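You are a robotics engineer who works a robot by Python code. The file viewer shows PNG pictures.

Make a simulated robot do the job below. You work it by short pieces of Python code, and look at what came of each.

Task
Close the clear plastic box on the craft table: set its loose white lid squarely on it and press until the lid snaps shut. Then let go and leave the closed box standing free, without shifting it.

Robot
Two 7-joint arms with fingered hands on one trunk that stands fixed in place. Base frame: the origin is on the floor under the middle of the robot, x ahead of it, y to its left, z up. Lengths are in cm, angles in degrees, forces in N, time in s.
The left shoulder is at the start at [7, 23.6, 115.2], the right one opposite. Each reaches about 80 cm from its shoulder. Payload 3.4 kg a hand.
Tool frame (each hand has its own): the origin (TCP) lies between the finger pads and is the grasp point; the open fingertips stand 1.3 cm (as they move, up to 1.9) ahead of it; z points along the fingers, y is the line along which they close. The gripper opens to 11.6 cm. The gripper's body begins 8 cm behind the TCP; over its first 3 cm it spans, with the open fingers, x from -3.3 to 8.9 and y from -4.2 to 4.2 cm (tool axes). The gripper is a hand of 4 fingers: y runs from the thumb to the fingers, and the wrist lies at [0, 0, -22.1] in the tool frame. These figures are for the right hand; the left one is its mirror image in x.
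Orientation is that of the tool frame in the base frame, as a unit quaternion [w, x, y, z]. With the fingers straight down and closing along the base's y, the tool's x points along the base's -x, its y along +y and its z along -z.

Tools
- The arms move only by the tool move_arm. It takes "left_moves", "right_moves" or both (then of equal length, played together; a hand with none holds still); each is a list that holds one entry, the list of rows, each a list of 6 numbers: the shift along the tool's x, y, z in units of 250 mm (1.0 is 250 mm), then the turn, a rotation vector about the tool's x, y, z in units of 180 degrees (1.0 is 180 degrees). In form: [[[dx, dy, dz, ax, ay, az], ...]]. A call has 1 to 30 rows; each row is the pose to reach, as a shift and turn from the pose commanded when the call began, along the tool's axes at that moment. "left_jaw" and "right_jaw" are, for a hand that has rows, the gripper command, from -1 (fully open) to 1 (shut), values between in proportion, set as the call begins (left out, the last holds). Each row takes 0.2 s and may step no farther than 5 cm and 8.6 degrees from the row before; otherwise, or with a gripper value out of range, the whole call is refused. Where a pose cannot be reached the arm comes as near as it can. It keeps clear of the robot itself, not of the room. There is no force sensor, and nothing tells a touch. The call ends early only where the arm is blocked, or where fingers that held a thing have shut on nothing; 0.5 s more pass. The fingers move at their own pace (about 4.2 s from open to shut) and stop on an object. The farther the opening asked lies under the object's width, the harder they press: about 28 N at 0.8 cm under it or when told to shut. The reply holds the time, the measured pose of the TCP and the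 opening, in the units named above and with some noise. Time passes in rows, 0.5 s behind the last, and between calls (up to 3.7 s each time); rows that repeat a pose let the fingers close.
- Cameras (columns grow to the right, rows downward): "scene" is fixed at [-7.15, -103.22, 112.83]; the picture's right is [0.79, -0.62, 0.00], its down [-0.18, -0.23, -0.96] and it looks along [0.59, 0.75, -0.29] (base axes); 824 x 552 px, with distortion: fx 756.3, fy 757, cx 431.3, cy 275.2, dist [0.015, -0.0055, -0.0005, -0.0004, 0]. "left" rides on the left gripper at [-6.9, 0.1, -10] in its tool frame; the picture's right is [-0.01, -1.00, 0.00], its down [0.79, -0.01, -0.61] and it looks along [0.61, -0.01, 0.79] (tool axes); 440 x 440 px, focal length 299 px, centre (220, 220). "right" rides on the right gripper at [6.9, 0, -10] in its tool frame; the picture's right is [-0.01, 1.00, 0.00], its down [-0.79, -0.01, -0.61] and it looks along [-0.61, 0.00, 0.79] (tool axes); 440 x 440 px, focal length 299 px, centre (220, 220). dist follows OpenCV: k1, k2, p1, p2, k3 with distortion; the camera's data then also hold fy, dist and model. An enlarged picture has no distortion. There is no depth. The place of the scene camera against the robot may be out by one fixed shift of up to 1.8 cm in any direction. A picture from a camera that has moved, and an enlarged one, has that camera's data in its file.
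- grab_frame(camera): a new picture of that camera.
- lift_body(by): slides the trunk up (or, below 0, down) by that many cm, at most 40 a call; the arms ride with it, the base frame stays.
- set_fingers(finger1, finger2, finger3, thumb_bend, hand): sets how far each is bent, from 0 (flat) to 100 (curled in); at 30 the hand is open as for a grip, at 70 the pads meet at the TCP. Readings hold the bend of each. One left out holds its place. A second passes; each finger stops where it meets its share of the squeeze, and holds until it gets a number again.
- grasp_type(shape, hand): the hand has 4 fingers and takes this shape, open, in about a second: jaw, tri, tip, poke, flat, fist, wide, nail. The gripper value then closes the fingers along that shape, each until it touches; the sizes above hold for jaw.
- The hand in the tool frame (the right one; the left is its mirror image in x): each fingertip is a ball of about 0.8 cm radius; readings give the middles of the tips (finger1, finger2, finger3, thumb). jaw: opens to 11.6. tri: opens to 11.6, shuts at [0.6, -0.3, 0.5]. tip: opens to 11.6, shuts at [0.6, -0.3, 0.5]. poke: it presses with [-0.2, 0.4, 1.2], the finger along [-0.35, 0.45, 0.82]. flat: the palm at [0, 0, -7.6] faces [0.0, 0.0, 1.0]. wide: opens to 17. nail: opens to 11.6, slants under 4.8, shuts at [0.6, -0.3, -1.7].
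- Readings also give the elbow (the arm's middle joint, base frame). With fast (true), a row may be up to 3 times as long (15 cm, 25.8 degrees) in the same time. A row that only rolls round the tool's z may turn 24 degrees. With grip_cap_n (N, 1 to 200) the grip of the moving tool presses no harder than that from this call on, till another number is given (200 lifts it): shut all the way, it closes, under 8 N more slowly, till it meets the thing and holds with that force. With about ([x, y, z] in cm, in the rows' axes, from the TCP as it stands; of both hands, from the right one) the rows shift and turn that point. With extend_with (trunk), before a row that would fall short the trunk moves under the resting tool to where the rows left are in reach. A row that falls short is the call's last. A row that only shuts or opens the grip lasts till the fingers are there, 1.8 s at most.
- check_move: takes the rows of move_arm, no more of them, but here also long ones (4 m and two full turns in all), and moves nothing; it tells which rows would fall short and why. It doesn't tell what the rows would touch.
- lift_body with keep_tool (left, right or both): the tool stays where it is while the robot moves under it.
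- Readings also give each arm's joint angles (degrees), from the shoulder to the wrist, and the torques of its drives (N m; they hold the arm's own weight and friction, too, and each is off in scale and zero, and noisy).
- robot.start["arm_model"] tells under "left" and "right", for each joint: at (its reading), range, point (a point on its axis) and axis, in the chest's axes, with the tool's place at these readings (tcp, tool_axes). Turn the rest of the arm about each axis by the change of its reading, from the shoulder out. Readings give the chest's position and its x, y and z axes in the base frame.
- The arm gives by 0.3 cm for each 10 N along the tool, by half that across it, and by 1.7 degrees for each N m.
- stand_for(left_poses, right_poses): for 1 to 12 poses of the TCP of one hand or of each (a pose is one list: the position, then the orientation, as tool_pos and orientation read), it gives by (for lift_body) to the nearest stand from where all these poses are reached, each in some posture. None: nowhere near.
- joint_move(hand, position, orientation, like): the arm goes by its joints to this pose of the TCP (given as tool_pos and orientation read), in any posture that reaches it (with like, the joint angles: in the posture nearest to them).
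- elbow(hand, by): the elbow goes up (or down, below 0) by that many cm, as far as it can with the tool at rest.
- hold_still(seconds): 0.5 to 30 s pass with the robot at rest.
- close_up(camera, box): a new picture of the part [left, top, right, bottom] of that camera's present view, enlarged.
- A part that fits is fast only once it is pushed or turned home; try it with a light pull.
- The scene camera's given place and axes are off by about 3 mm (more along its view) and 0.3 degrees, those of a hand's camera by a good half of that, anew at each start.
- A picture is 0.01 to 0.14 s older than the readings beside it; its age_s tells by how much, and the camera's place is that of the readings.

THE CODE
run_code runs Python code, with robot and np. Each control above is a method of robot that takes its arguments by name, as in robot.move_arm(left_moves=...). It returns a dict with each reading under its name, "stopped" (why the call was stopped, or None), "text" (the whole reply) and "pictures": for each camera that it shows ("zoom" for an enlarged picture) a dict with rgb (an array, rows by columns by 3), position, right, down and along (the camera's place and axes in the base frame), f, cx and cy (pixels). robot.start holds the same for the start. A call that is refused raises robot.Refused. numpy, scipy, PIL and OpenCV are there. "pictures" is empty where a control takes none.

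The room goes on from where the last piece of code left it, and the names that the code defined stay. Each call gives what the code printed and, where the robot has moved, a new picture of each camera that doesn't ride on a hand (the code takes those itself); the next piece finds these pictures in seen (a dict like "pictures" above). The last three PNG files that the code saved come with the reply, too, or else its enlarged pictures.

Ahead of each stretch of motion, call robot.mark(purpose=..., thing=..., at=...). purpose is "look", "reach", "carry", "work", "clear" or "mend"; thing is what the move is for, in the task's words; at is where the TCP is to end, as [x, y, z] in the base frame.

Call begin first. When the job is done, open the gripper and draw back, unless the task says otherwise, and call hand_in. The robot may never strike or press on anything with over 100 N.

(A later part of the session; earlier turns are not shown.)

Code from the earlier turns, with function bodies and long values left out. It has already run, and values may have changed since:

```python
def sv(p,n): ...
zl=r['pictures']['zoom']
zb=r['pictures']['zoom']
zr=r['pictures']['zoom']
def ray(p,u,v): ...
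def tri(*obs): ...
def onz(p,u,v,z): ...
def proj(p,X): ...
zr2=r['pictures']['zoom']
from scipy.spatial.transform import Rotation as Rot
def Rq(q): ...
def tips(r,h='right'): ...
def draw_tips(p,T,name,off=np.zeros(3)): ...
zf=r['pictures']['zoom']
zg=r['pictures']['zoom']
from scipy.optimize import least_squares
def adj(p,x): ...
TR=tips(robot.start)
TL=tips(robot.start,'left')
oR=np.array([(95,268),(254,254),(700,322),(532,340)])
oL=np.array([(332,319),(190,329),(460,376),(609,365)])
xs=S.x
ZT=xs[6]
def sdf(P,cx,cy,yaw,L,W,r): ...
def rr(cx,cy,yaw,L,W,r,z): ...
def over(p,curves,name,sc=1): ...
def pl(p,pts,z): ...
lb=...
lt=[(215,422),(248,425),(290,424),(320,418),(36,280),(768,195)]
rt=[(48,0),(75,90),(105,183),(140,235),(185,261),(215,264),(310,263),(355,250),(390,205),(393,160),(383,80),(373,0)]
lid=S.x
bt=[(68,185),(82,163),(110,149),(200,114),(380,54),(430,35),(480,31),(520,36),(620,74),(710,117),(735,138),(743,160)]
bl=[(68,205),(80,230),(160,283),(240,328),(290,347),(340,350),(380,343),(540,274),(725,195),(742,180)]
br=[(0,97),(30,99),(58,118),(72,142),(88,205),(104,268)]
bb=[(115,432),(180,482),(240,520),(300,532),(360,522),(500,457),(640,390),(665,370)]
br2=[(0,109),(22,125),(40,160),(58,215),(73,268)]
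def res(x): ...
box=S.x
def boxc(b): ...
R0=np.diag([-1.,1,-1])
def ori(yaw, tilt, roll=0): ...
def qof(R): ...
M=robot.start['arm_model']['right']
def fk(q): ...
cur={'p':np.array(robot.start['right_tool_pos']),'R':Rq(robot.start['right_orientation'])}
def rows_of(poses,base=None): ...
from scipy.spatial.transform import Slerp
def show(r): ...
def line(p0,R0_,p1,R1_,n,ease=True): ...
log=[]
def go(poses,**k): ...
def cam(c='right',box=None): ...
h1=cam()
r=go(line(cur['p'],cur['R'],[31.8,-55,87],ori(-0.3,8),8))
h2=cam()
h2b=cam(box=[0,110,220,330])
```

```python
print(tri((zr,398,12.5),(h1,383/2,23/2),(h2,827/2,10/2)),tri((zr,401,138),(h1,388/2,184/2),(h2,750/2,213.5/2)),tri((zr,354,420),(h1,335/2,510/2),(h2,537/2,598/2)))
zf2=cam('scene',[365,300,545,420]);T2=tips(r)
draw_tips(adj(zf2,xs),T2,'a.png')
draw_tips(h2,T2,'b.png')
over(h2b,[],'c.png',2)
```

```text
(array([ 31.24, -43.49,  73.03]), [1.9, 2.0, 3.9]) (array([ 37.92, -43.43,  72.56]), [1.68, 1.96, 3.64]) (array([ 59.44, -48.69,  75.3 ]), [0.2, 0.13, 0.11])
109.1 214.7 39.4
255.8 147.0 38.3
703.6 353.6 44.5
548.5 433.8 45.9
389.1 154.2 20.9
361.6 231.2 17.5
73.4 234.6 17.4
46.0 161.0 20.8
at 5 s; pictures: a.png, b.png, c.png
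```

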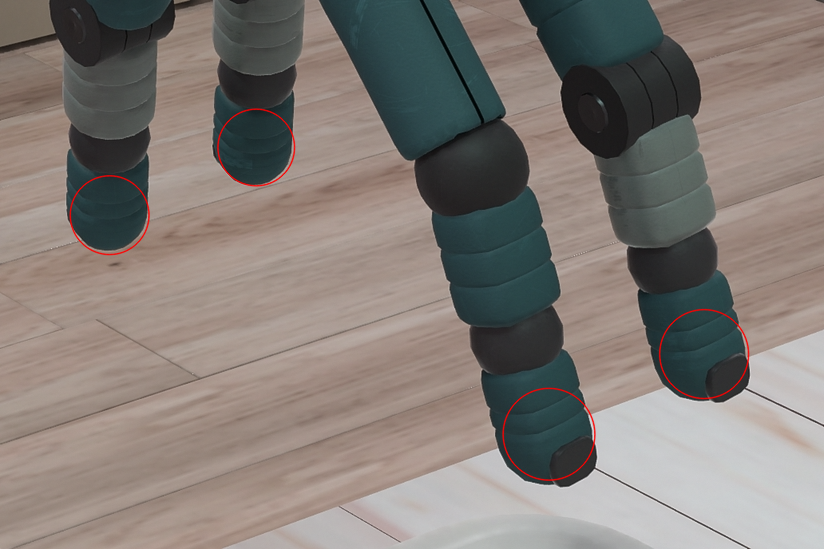

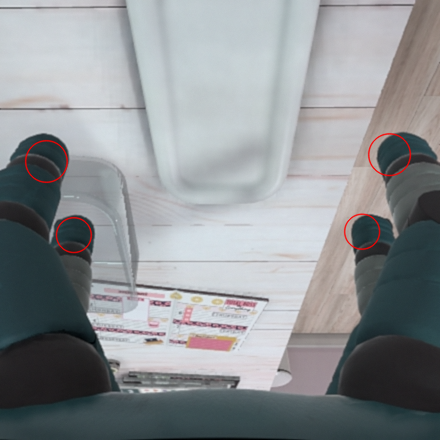

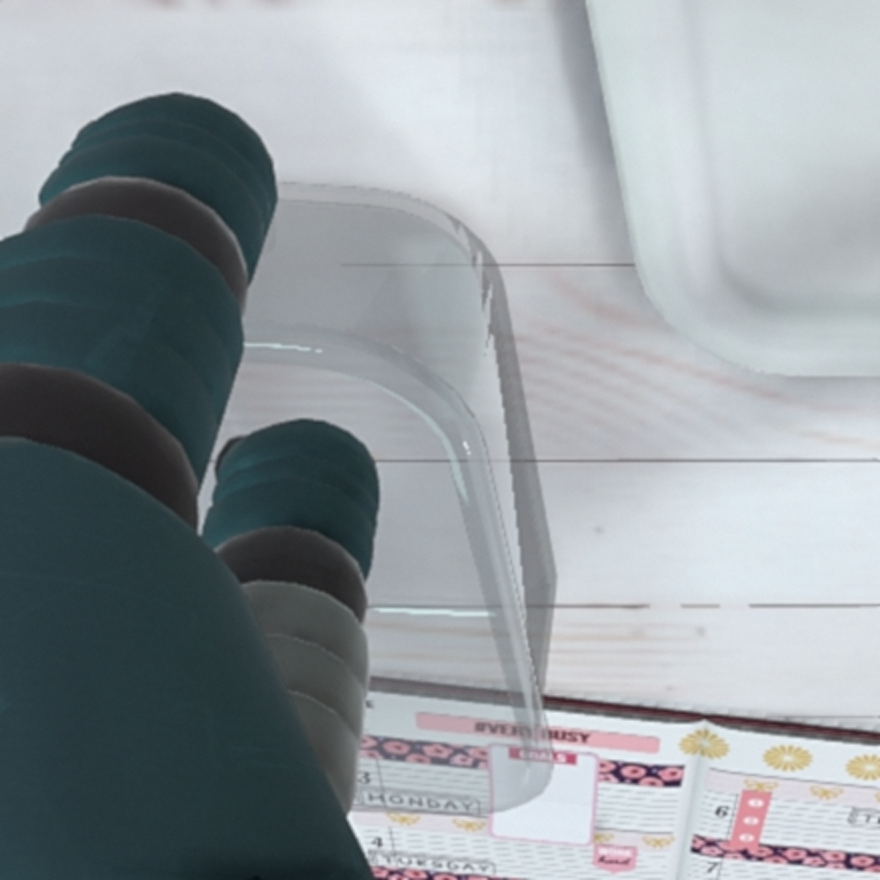

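```python
print(tri((zr,398,12.5),(h1,383/2,23/2),(h2,750/2,213.5/2)),tri((zr,401,138),(h1,388/2,184/2),(h2,697/2,351/2)))
robot.mark(purpose='reach',thing='white lid',at=[31.8,-55,77.35])
r=go(line(cur['p'],cur['R'],[31.9,-54.87,77.35],ori(-0.5,8),7))
zf3=cam('scene',[345,390,565,535]);A3=adj(zf3,xs)
draw_tips(A3,tips(r),'a.png')
h3=cam();over(h3,boxc(box)+[rr(*lid[:6],lid[7])],'b.png',2);print(tips(r))
```

```text
(array([ 33.09, -43.82,  75.02]), [0.06, 0.02, 0.05]) (array([ 39.13, -43.96,  75.13]), [0.09, 0.04, 0.07])
stopped None t 6.5
pos [31.86, -54.73, 77.4] cmd [ 31.9  -54.87  77.35] roterr [ 0.15 -0.02  0.05] w 11.6 bend [30.0, 30.0, 30.0, 30.0]
tips [[1.89, 6.61, 0.57], [-1.88, 6.58, 0.51], [-1.91, -6.66, 0.46], [1.79, -6.58, 0.46]]
q [37.0, 116.2, -64.8, 109.2, -75.7, 52.8, 84.7] tau [2.18, 8.65, 4.31, -1.21, -0.18, -0.13, 0.06] elbow [2.18, -49.53, 113.66] chest [0.18, -0.19, 105.17]
168.5 178.6 30.8
283.8 116.9 30.0
628.9 330.5 34.6
506.8 404.0 35.7
[[ 30.11993819 -48.10406653  76.5886489 ]
 [ 33.84429458 -48.16475089  77.1742143 ]
 [ 33.76326093 -61.40461638  77.19410185]
 [ 30.1002328  -61.29458795  76.6778474 ]]
at 7 s; pictures: scene, a.png, b.png
```

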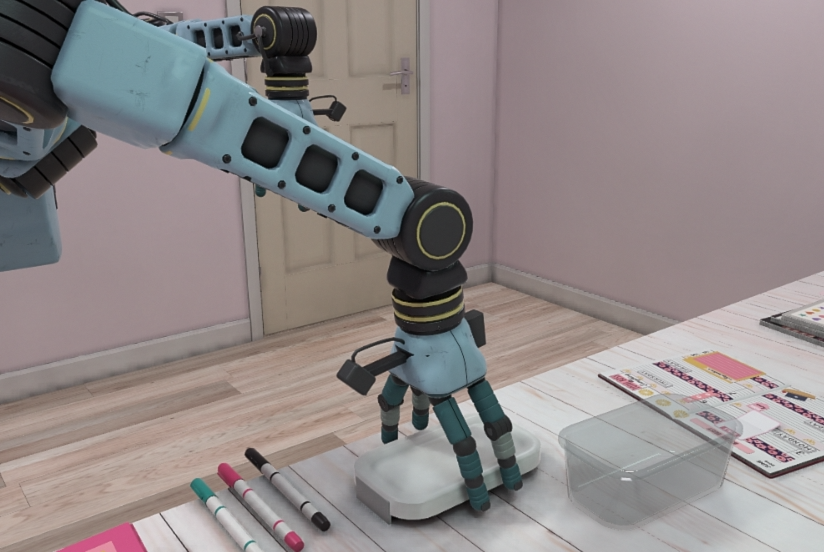

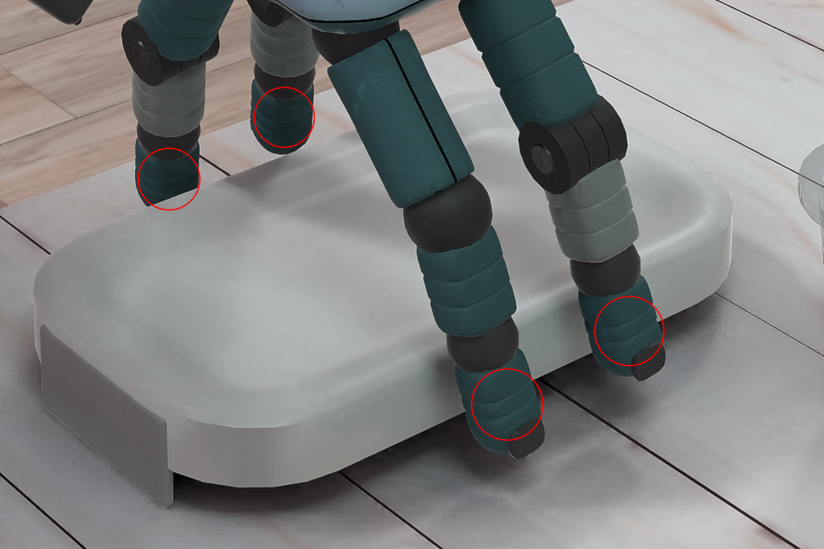

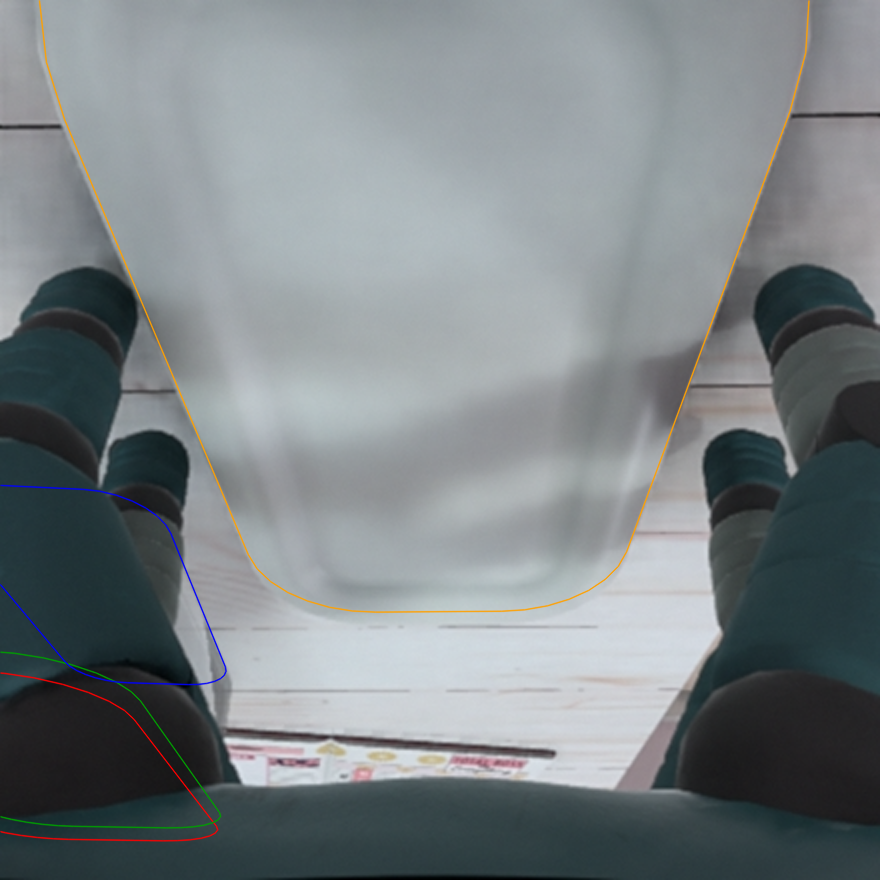

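```python
p=cur['p']+[0,-0.3,-0.15]
r=go([(p,cur['R'])]*4,right_jaw=-0.58)
zf4=cam('scene',[345,390,565,535]);A4=adj(zf4,xs)
over(A4,[rr(*lid[:6],lid[6]),rr(*lid[:6],lid[7])],'a.png')
h4=cam();over(h4,[rr(*lid[:6],lid[7])],'b.png',2);print(tips(r)); rg=r
```

```text
stopped None t 7.9
pos [31.95, -55.05, 77.2] cmd [ 31.9  -55.17  77.2 ] roterr [ 0.15 -0.15  0.05] w 9.93 bend [38.0, 38.0, 39.0, 37.0]
tips [[1.93, 5.4, 0.71], [-1.92, 5.38, 0.69], [-1.91, -5.36, 0.71], [1.86, -5.33, 0.58]]
q [36.9, 115.8, -65.1, 108.5, -75.6, 52.5, 84.1] tau [2.35, 8.24, 3.94, -1.23, -0.12, -0.05, 0.04] elbow [2.34, -49.34, 113.62] chest [0.17, -0.18, 105.17]
[[ 30.18249845 -49.63348799  76.23753651]
 [ 33.99053208 -49.68479935  76.80282144]
 [ 33.89925186 -60.42432404  76.75406475]
 [ 30.14922964 -60.36387718  76.34862731]]
at 8 s; pictures: scene, a.png, b.png
```

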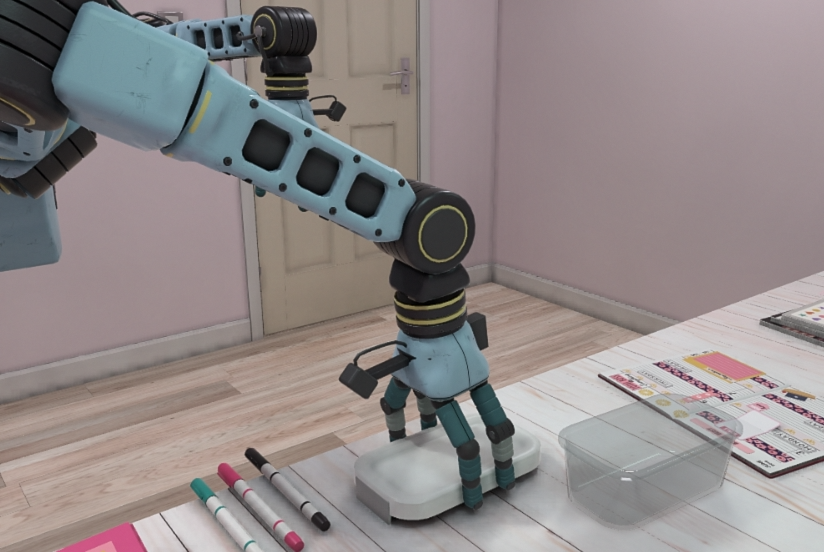

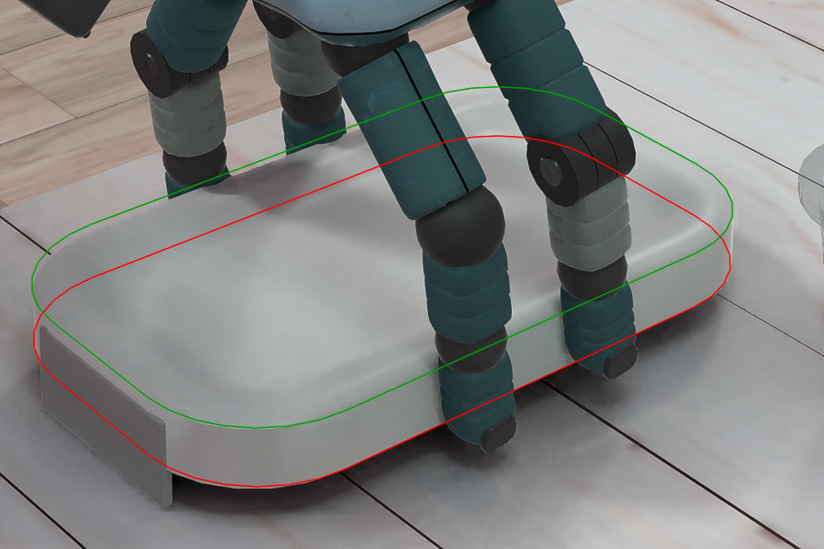

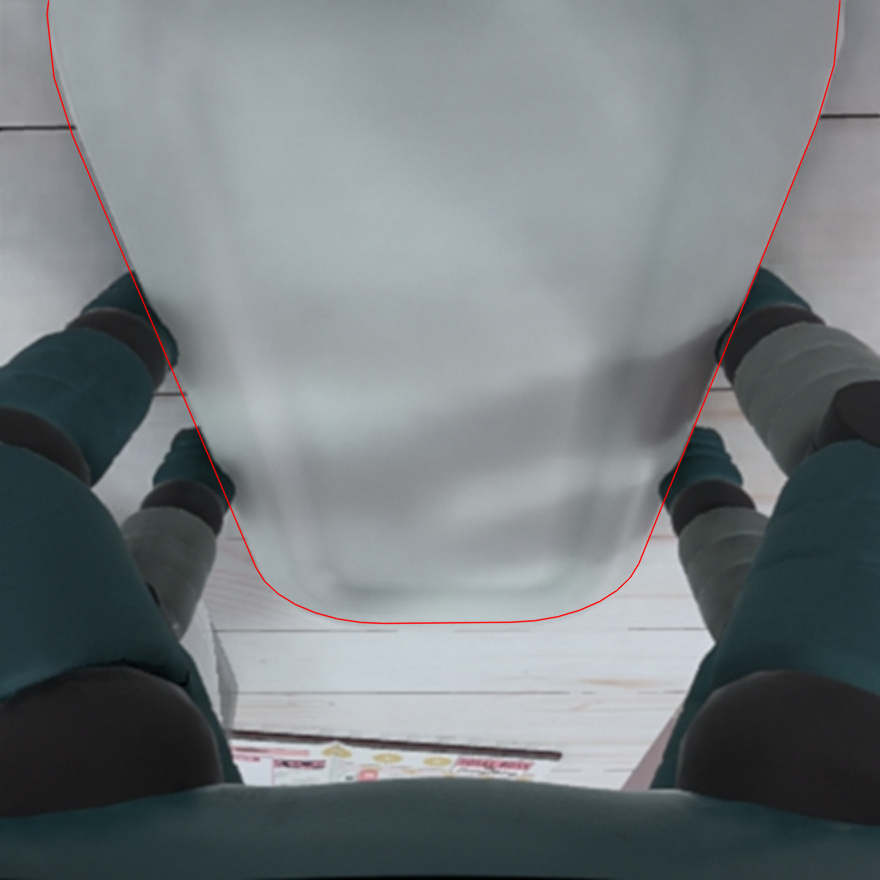

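```python
print(rg['text'])
zf5=cam('scene',[440,450,545,525]);A5=adj(zf5,xs)
draw_tips(A5,tips(rg),'a.png')
draw_tips(A4,tips(rg),'b.png')
sv(cam(box=[0,110,150,260]),'c.png')
```

```text
time_s: 7.9
left_tool_pos: [43.83, -4.57, 92.38]
left_orientation: [-0.001, 0.0, 1.0, 0.001]
left_gripper_width: 11.59
left_shape: jaw
left_bend: [30.0, 30.0, 30.0, 30.0]
left_fingertips: [[-1.9, 6.68, 0.53], [1.93, 6.6, 0.54], [1.95, -6.68, 0.43], [-1.84, -6.62, 0.54]]
left_joint angles: [103.9, 7.2, -89.4, 82.7, -76.6, 94.0, -13.8]
left_joint torques: [11.46, 0.53, 5.84, -1.31, 0.0, -0.07, 0.0]
left_elbow: [33.71, 24.2, 111.69]
right_tool_pos: [31.95, -55.05, 77.2]
right_orientation: [0.071, 0.004, 0.997, 0.001]
right_gripper_width: 9.93
right_shape: jaw
right_bend: [38.0, 38.0, 39.0, 37.0]
right_fingertips: [[1.93, 5.4, 0.71], [-1.92, 5.38, 0.69], [-1.91, -5.36, 0.71], [1.86, -5.33, 0.58]]
right_joint angles: [36.9, 115.8, -65.1, 108.5, -75.6, 52.5, 84.1]
right_joint torques: [2.35, 8.24, 3.94, -1.23, -0.12, -0.05, 0.04]
right_elbow: [2.34, -49.34, 113.62]
right joints allow a turn about the tool's z of: [90.0, -250.0]
trunk travel left (down, up): [-55.8, 38.2]
chest position: [0.17, -0.18, 105.17]
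chest axes: [[1.0, 0.0, -0.0019], [0.0, 1.0, 0.0018], [0.0019, -0.0018, 1.0]]
-268.3 -28.6 61.2
-36.7 -153.8 59.6
511.7 194.2 66.8
271.8 332.1 69.0
205.2 213.4 31.3
323.4 149.5 30.4
603.3 327.1 34.1
480.9 397.5 35.2
at 8 s; pictures: a.png, b.png, c.png
```

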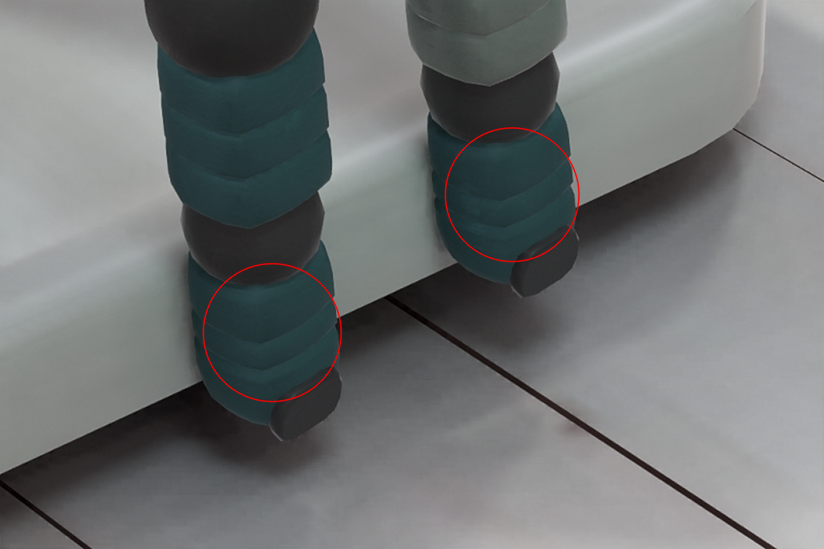

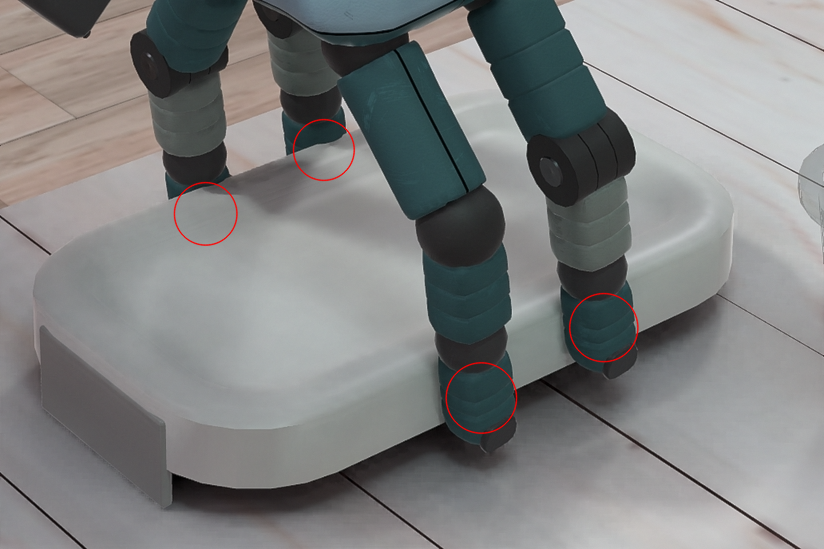

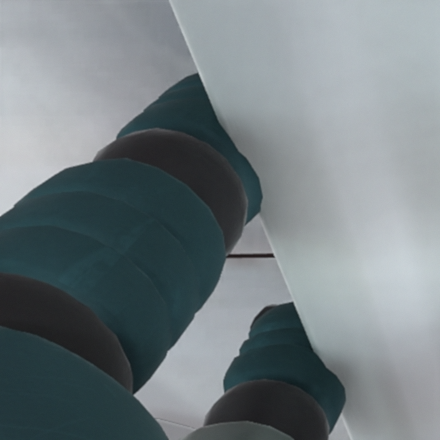

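```python
r=go([(cur['p'],cur['R'])],right_jaw=-0.38)
zf4=cam('scene',[345,390,565,535]);A4=adj(zf4,xs)
over(A4,[rr(*lid[:6],lid[6]),rr(*lid[:6],lid[7])],'a.png')
h4=cam();over(h4,[rr(*lid[:6],lid[7])],'b.png',2);print(tips(r)); rg=r
```

```text
stopped None t 8.2
pos [31.95, -55.05, 77.19] cmd [ 31.9  -55.17  77.2 ] roterr [ 0.03 -0.15  0.04] w 9.92 bend [38.0, 38.0, 39.0, 37.0]
tips [[1.9, 5.42, 0.67], [-1.92, 5.38, 0.69], [-1.91, -5.36, 0.71], [1.86, -5.33, 0.58]]
q [36.9, 115.8, -65.1, 108.5, -75.6, 52.5, 84.1] tau [2.02, 8.06, 4.13, -1.15, -0.15, 0.01, 0.05] elbow [2.34, -49.34, 113.62] chest [0.17, -0.18, 105.17]
[[ 30.20744816 -49.61538595  76.26060062]
 [ 33.99129135 -49.68589284  76.78209798]
 [ 33.89848438 -60.42548038  76.75477672]
 [ 30.14846749 -60.3653098   76.34924894]]
at 8 s; pictures: scene, a.png, b.png
```

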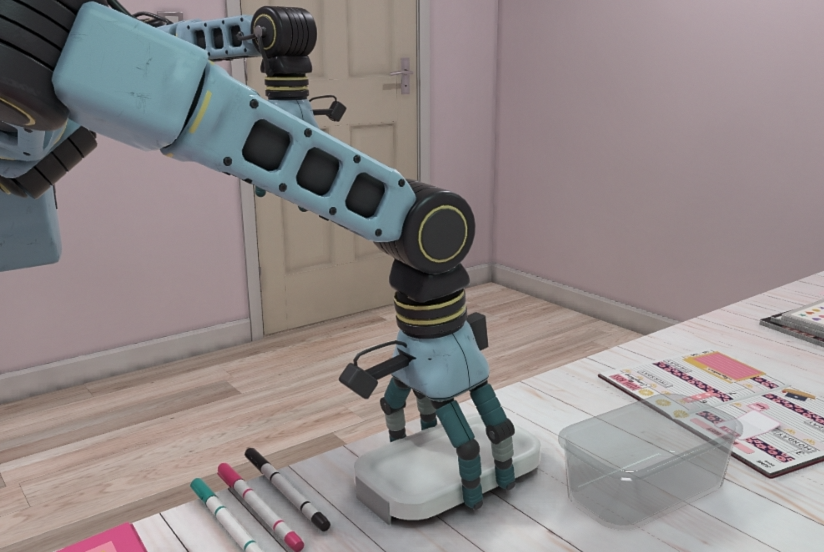

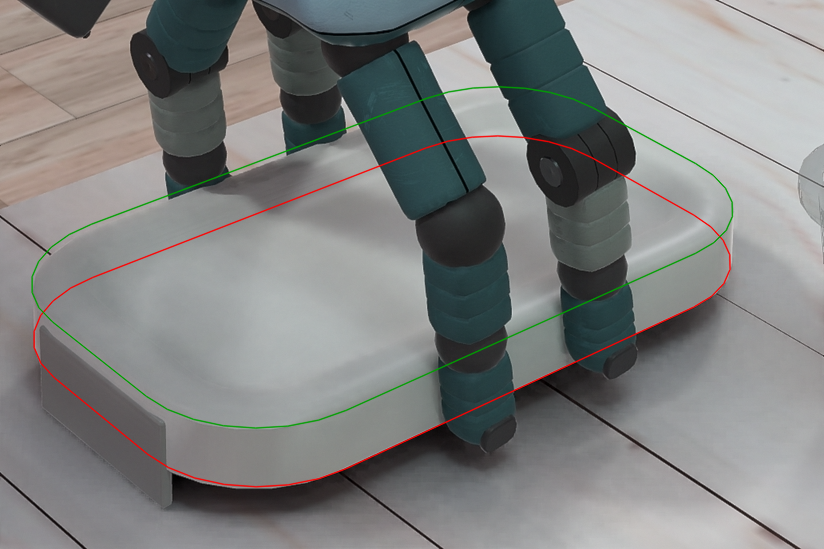

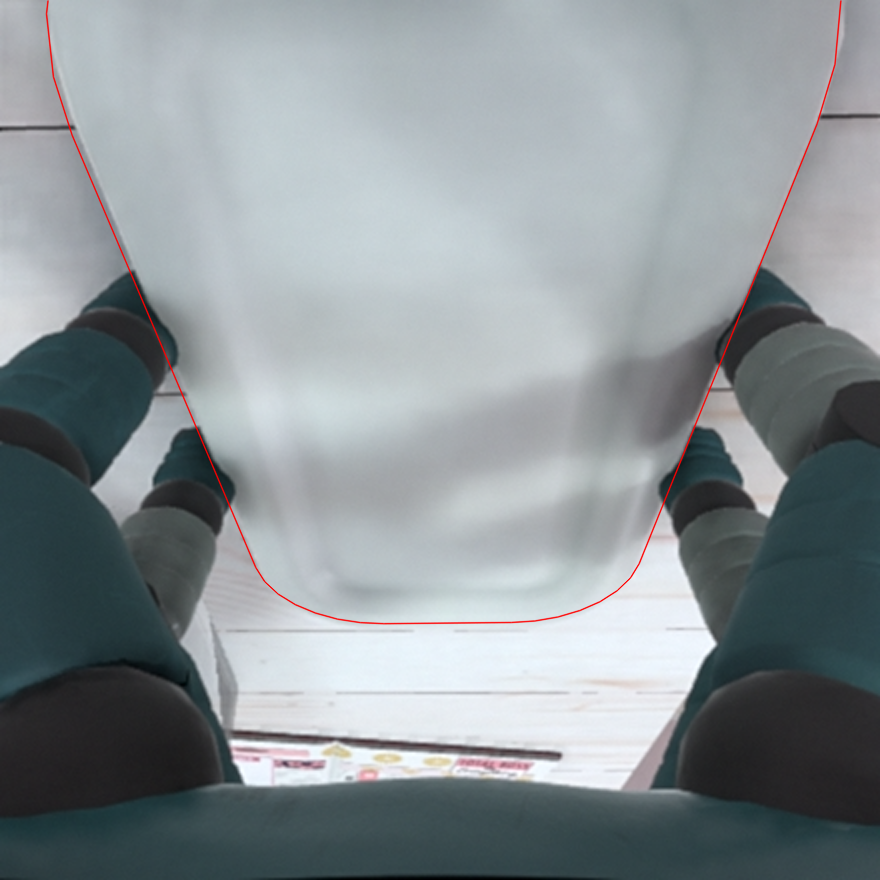

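```python
def bez(P,Ra,Rb,n):
    P=np.array(P,float);t=np.linspace(0,1,400)[:,None]
    C=(1-t)**3*P[0]+3*(1-t)**2*t*P[1]+3*(1-t)*t**2*P[2]+t**3*P[3]
    L=np.r_[0,np.cumsum(np.linalg.norm(np.diff(C,axis=0),axis=1))];L/=L[-1]
    s=np.arange(1,n+1)/n;s=np.clip(0.4*s+0.6*(0.5-0.5*np.cos(np.pi*s)),0,1)
    sl=Slerp([0,1],Rot.from_matrix([Ra,Rb]))
    return [(np.array([np.interp(x,L,C[:,k]) for k in range(3)]),sl(x).as_matrix()) for x in s]
p0=cur['p'].copy();p1=np.array([44.29,-67.75,85.0])
ps=bez([p0,p0+[0,0,13],p1+[-4,4,4],p1],cur['R'],ori(-5.6,8),16)
print(np.array([p for p,_ in ps]).round(1))
c=robot.check_move(right_moves=[rows_of(ps)]);print(c['text'])
if 'every row is in reach' in c['text']:
    robot.mark(purpose='carry',thing='white lid',at=[44.3,-67.7,82])
    r=go(ps);r5=r
    z5=cam('scene',[535,340,775,535]);sv(z5,'a.png')
    h5=cam();over(h5,boxc(box),'b.png',2)
```

```text
[[ 31.9 -55.2  78. ]
 [ 32.  -55.2  79. ]
 [ 32.1 -55.4  80.3]
 [ 32.3 -55.6  81.8]
 [ 32.8 -56.1  83.4]
 [ 33.6 -56.9  85. ]
 [ 34.7 -58.   86.3]
 [ 36.  -59.3  87.2]
 [ 37.4 -60.8  87.7]
 [ 38.8 -62.2  87.7]
 [ 40.1 -63.6  87.5]
 [ 41.3 -64.8  87. ]
 [ 42.4 -65.8  86.5]
 [ 43.2 -66.7  85.9]
 [ 43.8 -67.3  85.4]
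 [ 44.3 -67.8  85. ]]
every row is in reach
right fingertips at the last pose, as now bent (base frame): [[42.9, -62.1, 84.2], [46.7, -62.5, 84.6], [45.6, -73.2, 84.6], [41.9, -72.8, 84.2]]
stopped None t 11.9
pos [44.34, -67.5, 85.1] cmd [ 44.29 -67.75  85.  ] roterr [ 0.14 -0.05  0.21] w 9.93 bend [38.0, 38.0, 39.0, 37.0]
tips [[1.9, 5.42, 0.67], [-1.92, 5.38, 0.69], [-1.91, -5.36, 0.71], [1.86, -5.33, 0.58]]
q [56.2, 70.1, -27.2, 47.1, -115.8, 96.5, 63.3] tau [7.96, 7.36, 2.8, 2.71, -0.13, -0.15, 0.08] elbow [17.36, -48.94, 101.55] chest [0.32, -0.2, 105.2]
at 12 s; pictures: scene, a.png, b.png
```

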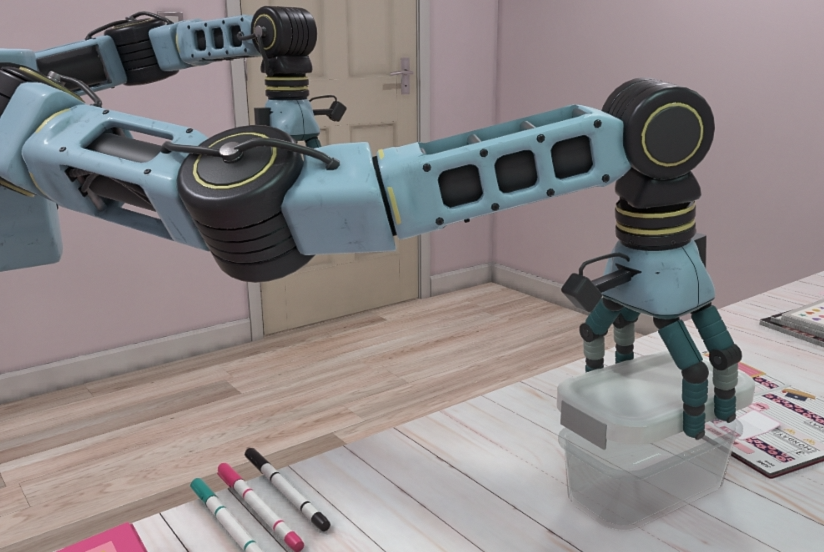

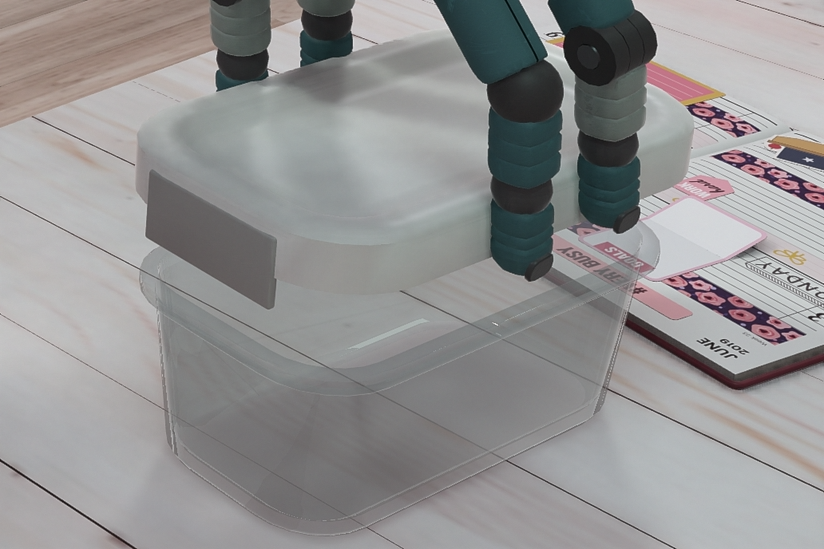

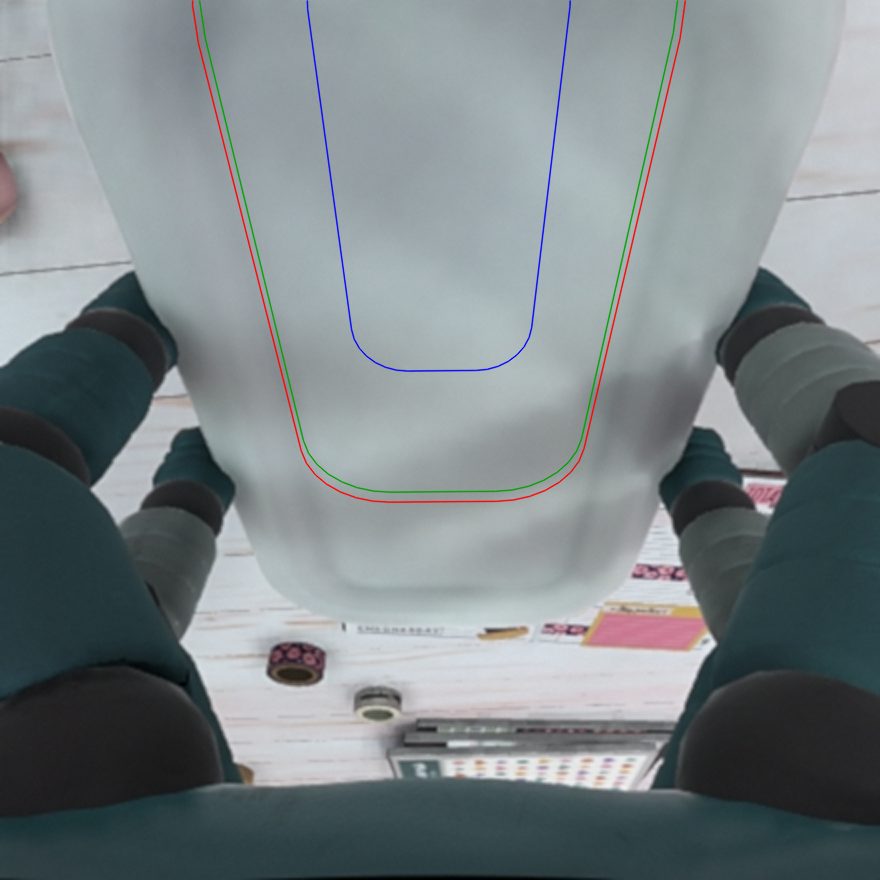

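```python
def adjh(p,x):
    C=np.array([p['right'],p['down'],p['along']]).T
    return adj(p,np.r_[C@x[:3],C@x[3:6]])
def pose(r): return np.array(r['right_tool_pos']),Rq(r['right_orientation'])
pg,Rg=pose(rg);p5,R5=pose(r5)
def back(p,rn,e=np.zeros(6)):
    # camera p expressed in the frame in which the held lid is at its pick-up place
    pn,Rn=pose(rn);pn=pn+e[:3];Rn=Rot.from_rotvec(np.radians(e[3:])).as_matrix()@Rn
    D=Rg@Rn.T;q=dict(p);q['position']=pg+D@(p['position']-pn)
    for k in ['right','down','along']: q[k]=D@p[k]
    return q
hb=np.array([(280,184),(380,188),(430,204),(470,233),(498,268),(525,410),(556,580)])/2
hr=np.array([(250,322),(340,327),(400,350),(450,390),(475,425),(500,530),(530,665),(550,760)])/2
ht=np.array([(540,795),(510,808),(400,812)])/2
l5b=[(277,278),(310,287),(345,292),(385,292),(420,285),(490,257),(560,229),(645,197),(670,187),(688,172),(137,185),(146,203)]
l5t=[(137,140),(693,122)]
h4l=np.array([(57,70),(76,128),(134,268),(200,428),(258,570),(842,30),(820,117),(760,266),(697,425),(640,560),(400,625),(500,623)])/2
o2=np.array([(107,212),(253.5,145.5),(700,354),(544,436)])
plank=[[(zl,191,128),(zr,398,12.5),(h1,383/2,23/2),(h2,750/2,213.5/2)],[(zl,369,63),(zr,401,138),(h1,388/2,184/2),(h2,697/2,351/2)],[(zl,536,2),(zr,405,241),(h1,396/2,309/2)]]
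def parts(x):
    s,h,zt,L,Bx,e=x[:6],x[6:12],x[12],x[13:21],x[21:31],x[31:37]
    o={}
    o['tips']=np.r_[((proj(adj(zf,s),TR)-oR)/8).ravel(),((proj(adj(zg,s),TL)-oL)/12).ravel(),((proj(adj(zf2,s),T2)-o2)/6).ravel()]
    t=[]
    for g in plank:
        P=np.array([onz(adj(g[0][0],s),*g[0][1:],zt)]+[onz(adjh(a[0],h),*a[1:],zt) for a in g[1:]]);t+=list(((P-P.mean(0))[:,:2]/0.06).ravel())
    o['plank']=np.array(t)
    a=adj(zl,s);a5=back(adj(z5,s),r5,e)
    o['lid']=np.r_[sdf(pl(a,lb,L[6]),*L[:6]),sdf(pl(a,lt,L[7]),*L[:6]),sdf(pl(adjh(zr2,h),rt[:7],L[7]),*L[:6]),sdf(pl(adjh(zr2,h),rt[9:],L[6]),*L[:6]),sdf(pl(adjh(h4,h),h4l,L[7]),*L[:6])]/0.06
    o['lid5']=np.r_[sdf(pl(a5,l5b,L[6]),*L[:6]),sdf(pl(a5,l5t,L[7]),*L[:6]),(pl(a5,[(147,237),(270,308)],zt)-pl(a,[(44,403),(173,509)],zt))[:,:2].ravel()]/0.06
    b=adj(zb,s);bot=(*Bx[:3],Bx[3]-Bx[8],Bx[4]-Bx[8],Bx[9]);r1=adjh(zr,h);r2=adjh(h2b,h)
    o['box']=np.r_[sdf(pl(b,bt,Bx[6]),*Bx[:6]),sdf(pl(b,bl,Bx[7]),*Bx[:6]),sdf(pl(b,bb,zt+.1),*bot)]/0.06
    o['boxh']=np.r_[sdf(pl(r1,br2,Bx[7]),*Bx[:6]),sdf(pl(r1,br,zt+.1),*bot),sdf(pl(r2,hb,zt+.1),*bot),sdf(pl(r2,hr,Bx[7]),*Bx[:6]),sdf(pl(r2,ht,Bx[6]),*Bx[:6])/2]/0.08
    o['prior']=np.r_[s[:3]/1,s[3:]/.25,h[:3]/.15,h[3:]/.15,e[:3]/.05,e[3:]/.15]
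    return o
S=least_squares(lambda x:np.concatenate(list(parts(x).values())),np.r_[xs[:6],np.zeros(6),ZT,lid,box,np.zeros(6)],loss='soft_l1')
X=S.x;np.set_printoptions(suppress=True,linewidth=160)
for k,v in parts(X).items(): print(k,v.round(1))
sd=np.sqrt(np.diag(np.linalg.inv(S.jac.T@S.jac)))
print('s',X[:6].round(2),'h',X[6:12].round(2),'zt',X[12].round(2));print('lid',X[13:21].round(2));print('box',X[21:31].round(2),sd[21:31].round(2));print('e',X[31:].round(2))
xs2=X[:6];xh=X[6:12];ZT=X[12];lid2=X[13:21];box2=X[21:31];e5=X[31:]
def lidnow(rn,P,e=e5):
    pn,Rn=pose(rn);Rn=Rot.from_rotvec(np.radians(e[3:])).as_matrix()@Rn
    return (np.atleast_2d(P)-pg)@(Rn@Rg.T).T+pn+e[:3]
print('lid now',lidnow(r5,[*lid2[:2],lid2[6]]),np.degrees(Rot.from_matrix(R5@Rg.T).as_rotvec())+e5[3:]+[0,0,lid2[2]])
over(adj(z5,xs2),boxc(box2)+[lidnow(r5,rr(*lid2[:6],lid2[6])),lidnow(r5,rr(*lid2[:6],lid2[7]))],'a.png',1.5)
over(adjh(h2b,xh),boxc(box2),'b.png',2)
```

```text
tips [-0.3  0.4  0.  -0.   0.2 -0.4 -0.  -0.5  0.5  0.2  0.4  0.2  0.3 -0.1  0.4  0.3 -0.2  0.6 -0.   0.5  0.3  0.2  0.1 -0.2]
plank [ 0.5 -1.9 -0.1  0.5  0.5  1.5 -0.9 -0.1  0.  -0.2 -0.7  0.2  0.8  0.2 -0.1 -0.2  0.3 -0.3 -1.8 -0.3  1.5  0.6]
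lid [-0.2 -0.3  0.3  0.5 -0.1 -0.3 -0.2 -1.3 -0.7  0.5 -0.   0.2  0.9 -0.  -0.3 -1.1 -0.1  0.3 -0.1 -0.1 -0.7  0.8  0.8  0.  -0.6 -0.4 -0.1  0.2 -0.2 -0.2 -0.1
  0.2  0.8 -0.5 -0.2  0.   0.7  0.2  0.3 -1.3]
lid5 [ 0.2 -0.5 -0.5  0.1  0.9  0.4 -0.1  0.5  0.3  0.5 -0.6  0.4  0.6 -0.5  0.2 -0.6  0.6  1.1]
box [ 0.4 -0.5 -0.5  1.7 -0.3  0.8  0.2 -0.2  0.4 -0.8 -1.1  0.1 -0.  -0.   0.2 -1.6  0.7  0.3 -0.  -0.5 -0.1  0.7  0.2  0.3  0.  -1.  -0.4  0.3  0.1  0.8]
boxh [-0.3  1.4  0.6  1.7  1.2  0.9  1.8  0.4 -0.5 -1.1 -1.6 -0.7  0.1 -0.7 -1.1  0.2  0.2  1.5 -0.5  0.4 -0.1 -1.  -0.5 -0.4 -0.6 -0.5  0.3 -0.2  0.4]
prior [ 0.2  0.9 -0.1  1.2 -0.7  0.2 -1.6  0.   1.  -1.  -0.6 -2.   0.6 -1.5 -0.2 -0.   0.7 -0.1]
s [ 0.18  0.89 -0.12  0.3  -0.17  0.06] h [-0.24  0.    0.15 -0.16 -0.09 -0.3 ] zt 75.05
lid [ 31.86 -55.2   -0.28  16.93   9.82   3.05  76.    77.46]
box [ 44.24 -67.63  -4.99  16.14   8.89   2.48  81.03  80.52   1.87   2.16] [0.17 0.17 0.26 0.11 0.09 0.11 0.11 0.11 0.11 0.15]
e [ 0.03 -0.07 -0.01 -0.01  0.1  -0.01]
lid now [[ 44.25865209 -67.71366282  83.89700955]] [ 0.11588498  0.2080938  -5.22320546]
at 12 s; pictures: a.png, b.png
```

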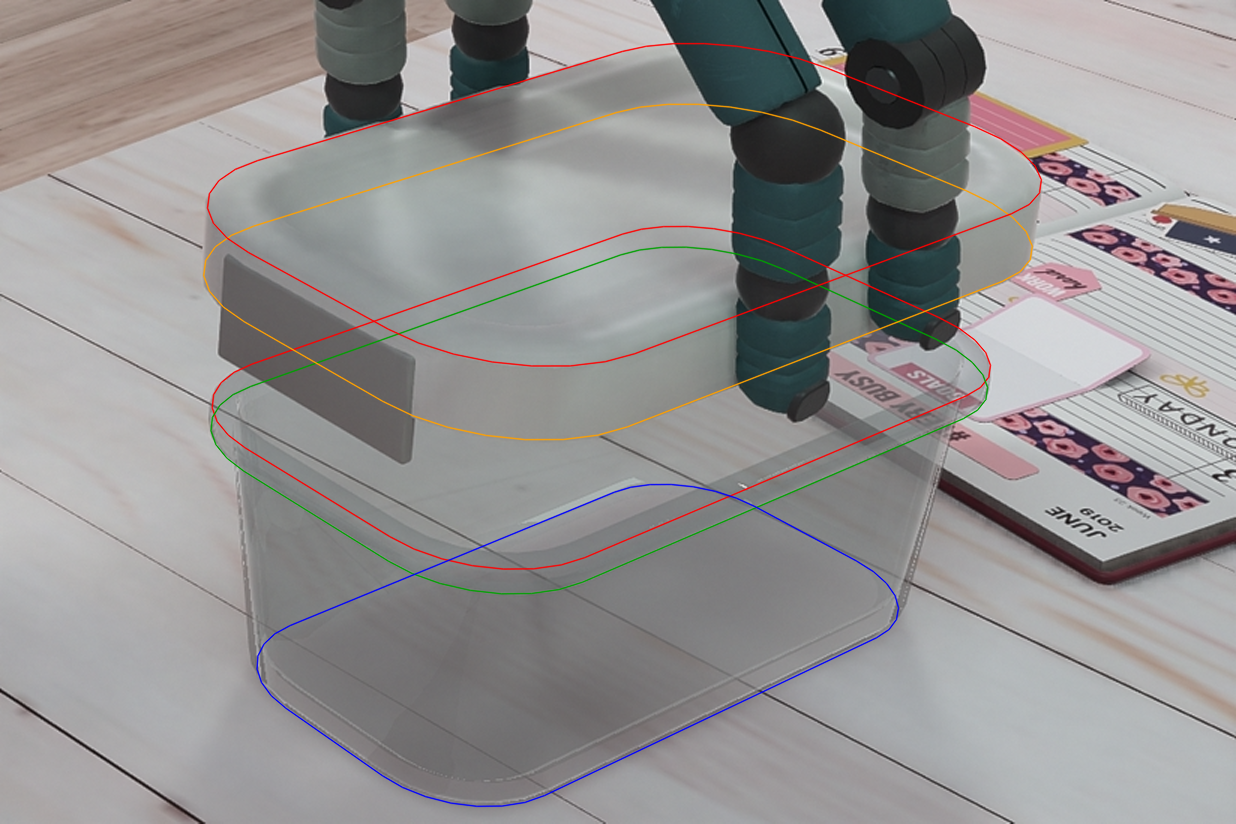

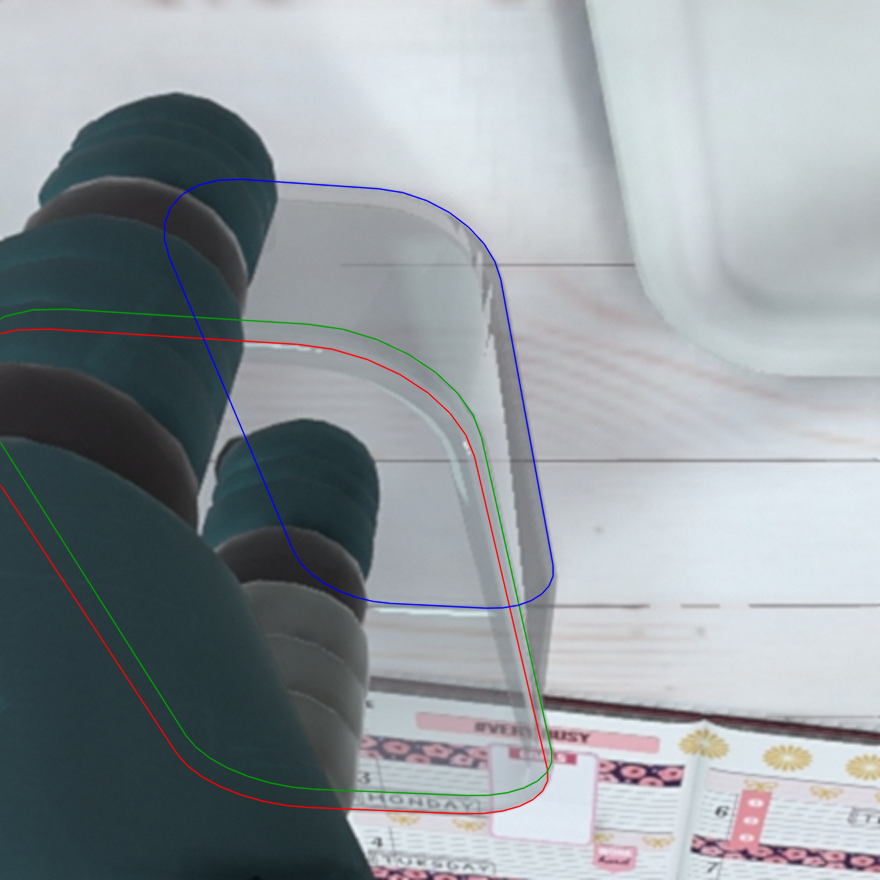

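```python
def look(r,name='a.png'):
    z=cam('scene',[535,370,765,535])
    over(adj(z,xs2),boxc(box2)[2:]+[lidnow(r,rr(*lid2[:6],lid2[6]))],name,1.5)
    print('lid if rigid',lidnow(r,[*lid2[:2],lid2[6]]).round(2),(np.degrees(Rot.from_matrix(pose(r)[1]@Rg.T).as_rotvec())+e5[3:]+[0,0,lid2[2]]).round(2))
    return z
r=go(line(cur['p'],cur['R'],[44.28,-67.66,82.3],ori(-5.4,8.1),6));r6=r
z6=look(r);sv(z6,'b.png')
```

```text
stopped None t 13.7
pos [44.33, -67.71, 82.35] cmd [ 44.28 -67.66  82.3 ] roterr [ 0.05  0.17 -0.  ] w 9.93 bend [38.0, 38.0, 39.0, 37.0]
tips [[1.9, 5.42, 0.67], [-1.92, 5.38, 0.69], [-1.91, -5.36, 0.71], [1.86, -5.33, 0.58]]
q [51.3, 70.1, -26.9, 47.2, -113.4, 92.5, 63.5] tau [8.52, 7.27, 3.04, 2.15, -0.12, -0.12, 0.01] elbow [17.02, -48.81, 100.68] chest [0.31, -0.2, 105.2]
lid if rigid [[ 44.25 -67.93  81.15]] [ 0.    0.32 -5.23]
at 14 s; pictures: scene, a.png, b.png
```

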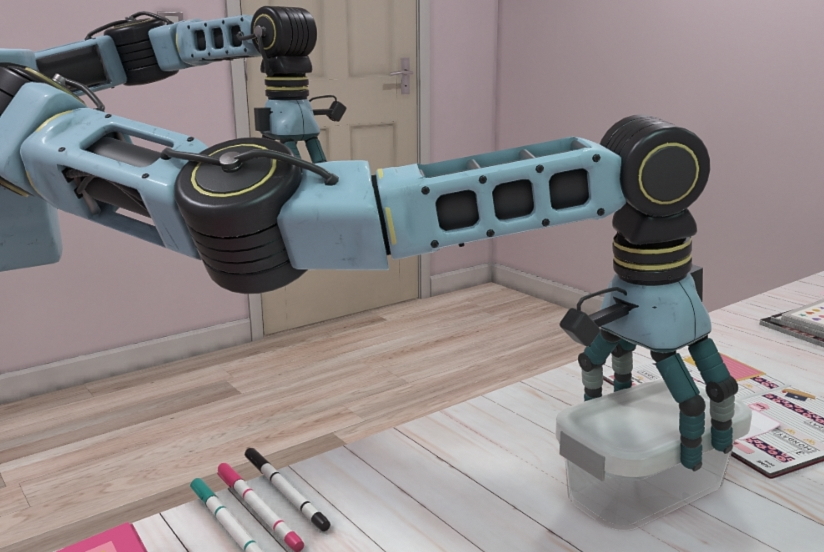

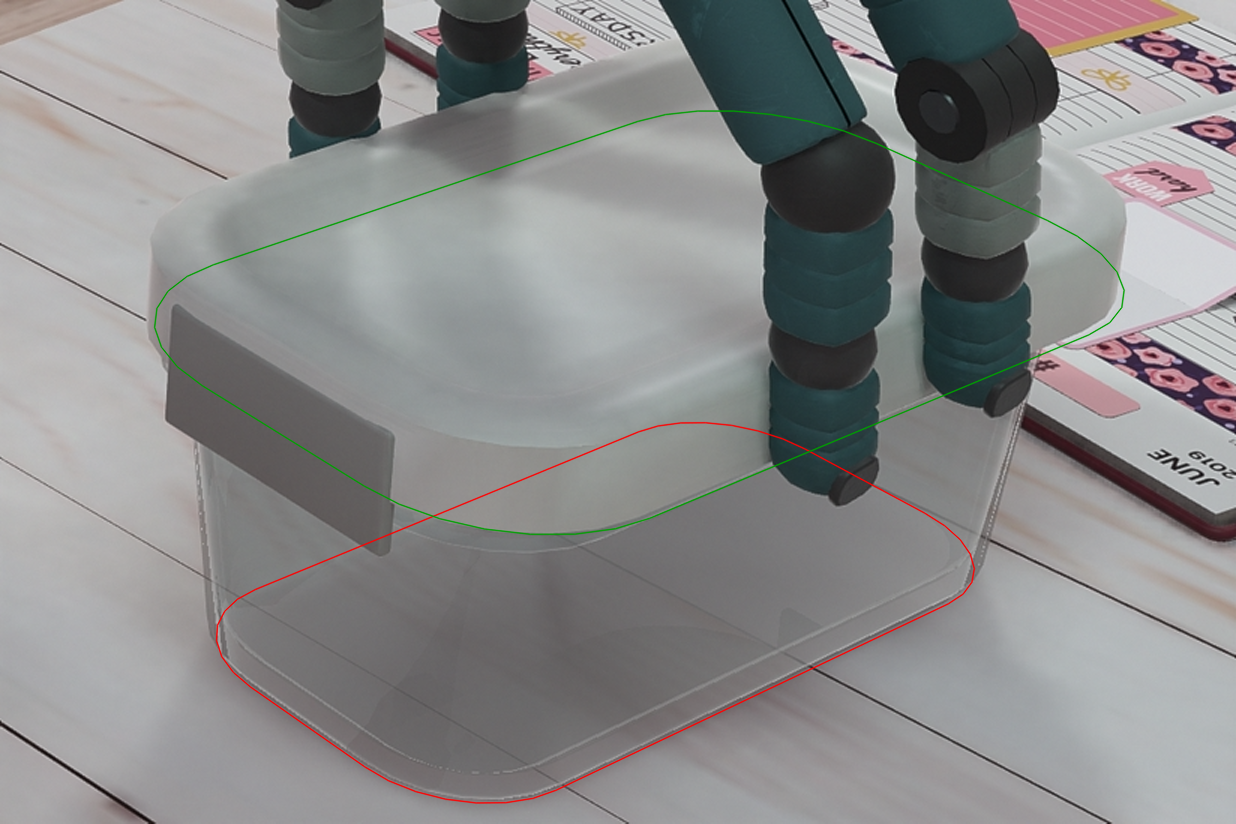

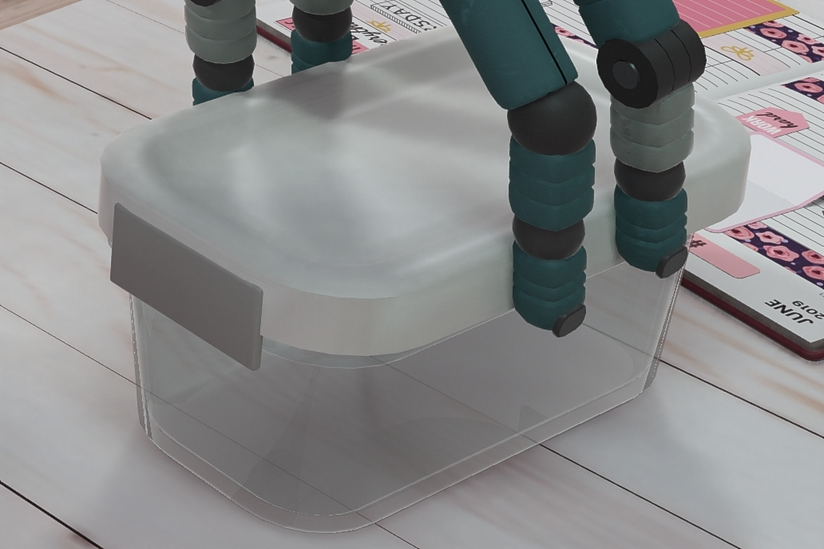

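```python
p=cur['p'].copy();Rr=ori(-5.3,8.25)
r=go([(p+[0,.15,-.1],Rr),(p+[0,.2,-.35],Rr),(p+[0,.2,-.65],Rr),(p+[0,.2,-.9],Rr)]);r7=r
z7=look(r);sv(z7,'b.png')
```

```text
stopped None t 14.8
pos [44.16, -67.43, 82.22] cmd [ 44.28 -67.46  81.4 ] roterr [ 0.73 -0.28 -0.28] w 9.83 bend [38.0, 38.0, 39.0, 37.0]
tips [[1.9, 5.42, 0.67], [-1.85, 5.43, 0.58], [-1.91, -5.36, 0.71], [1.86, -5.33, 0.58]]
q [50.1, 70.3, -26.5, 47.3, -112.1, 91.8, 63.6] tau [1.85, 4.23, -1.08, -0.01, -1.0, 0.8, -0.08] elbow [16.7, -48.98, 100.45] chest [0.2, 0.03, 105.2]
lid if rigid [[ 44.09 -67.63  81.01]] [ 0.7  -0.25 -5.41]
at 15 s; pictures: scene, a.png, b.png
```

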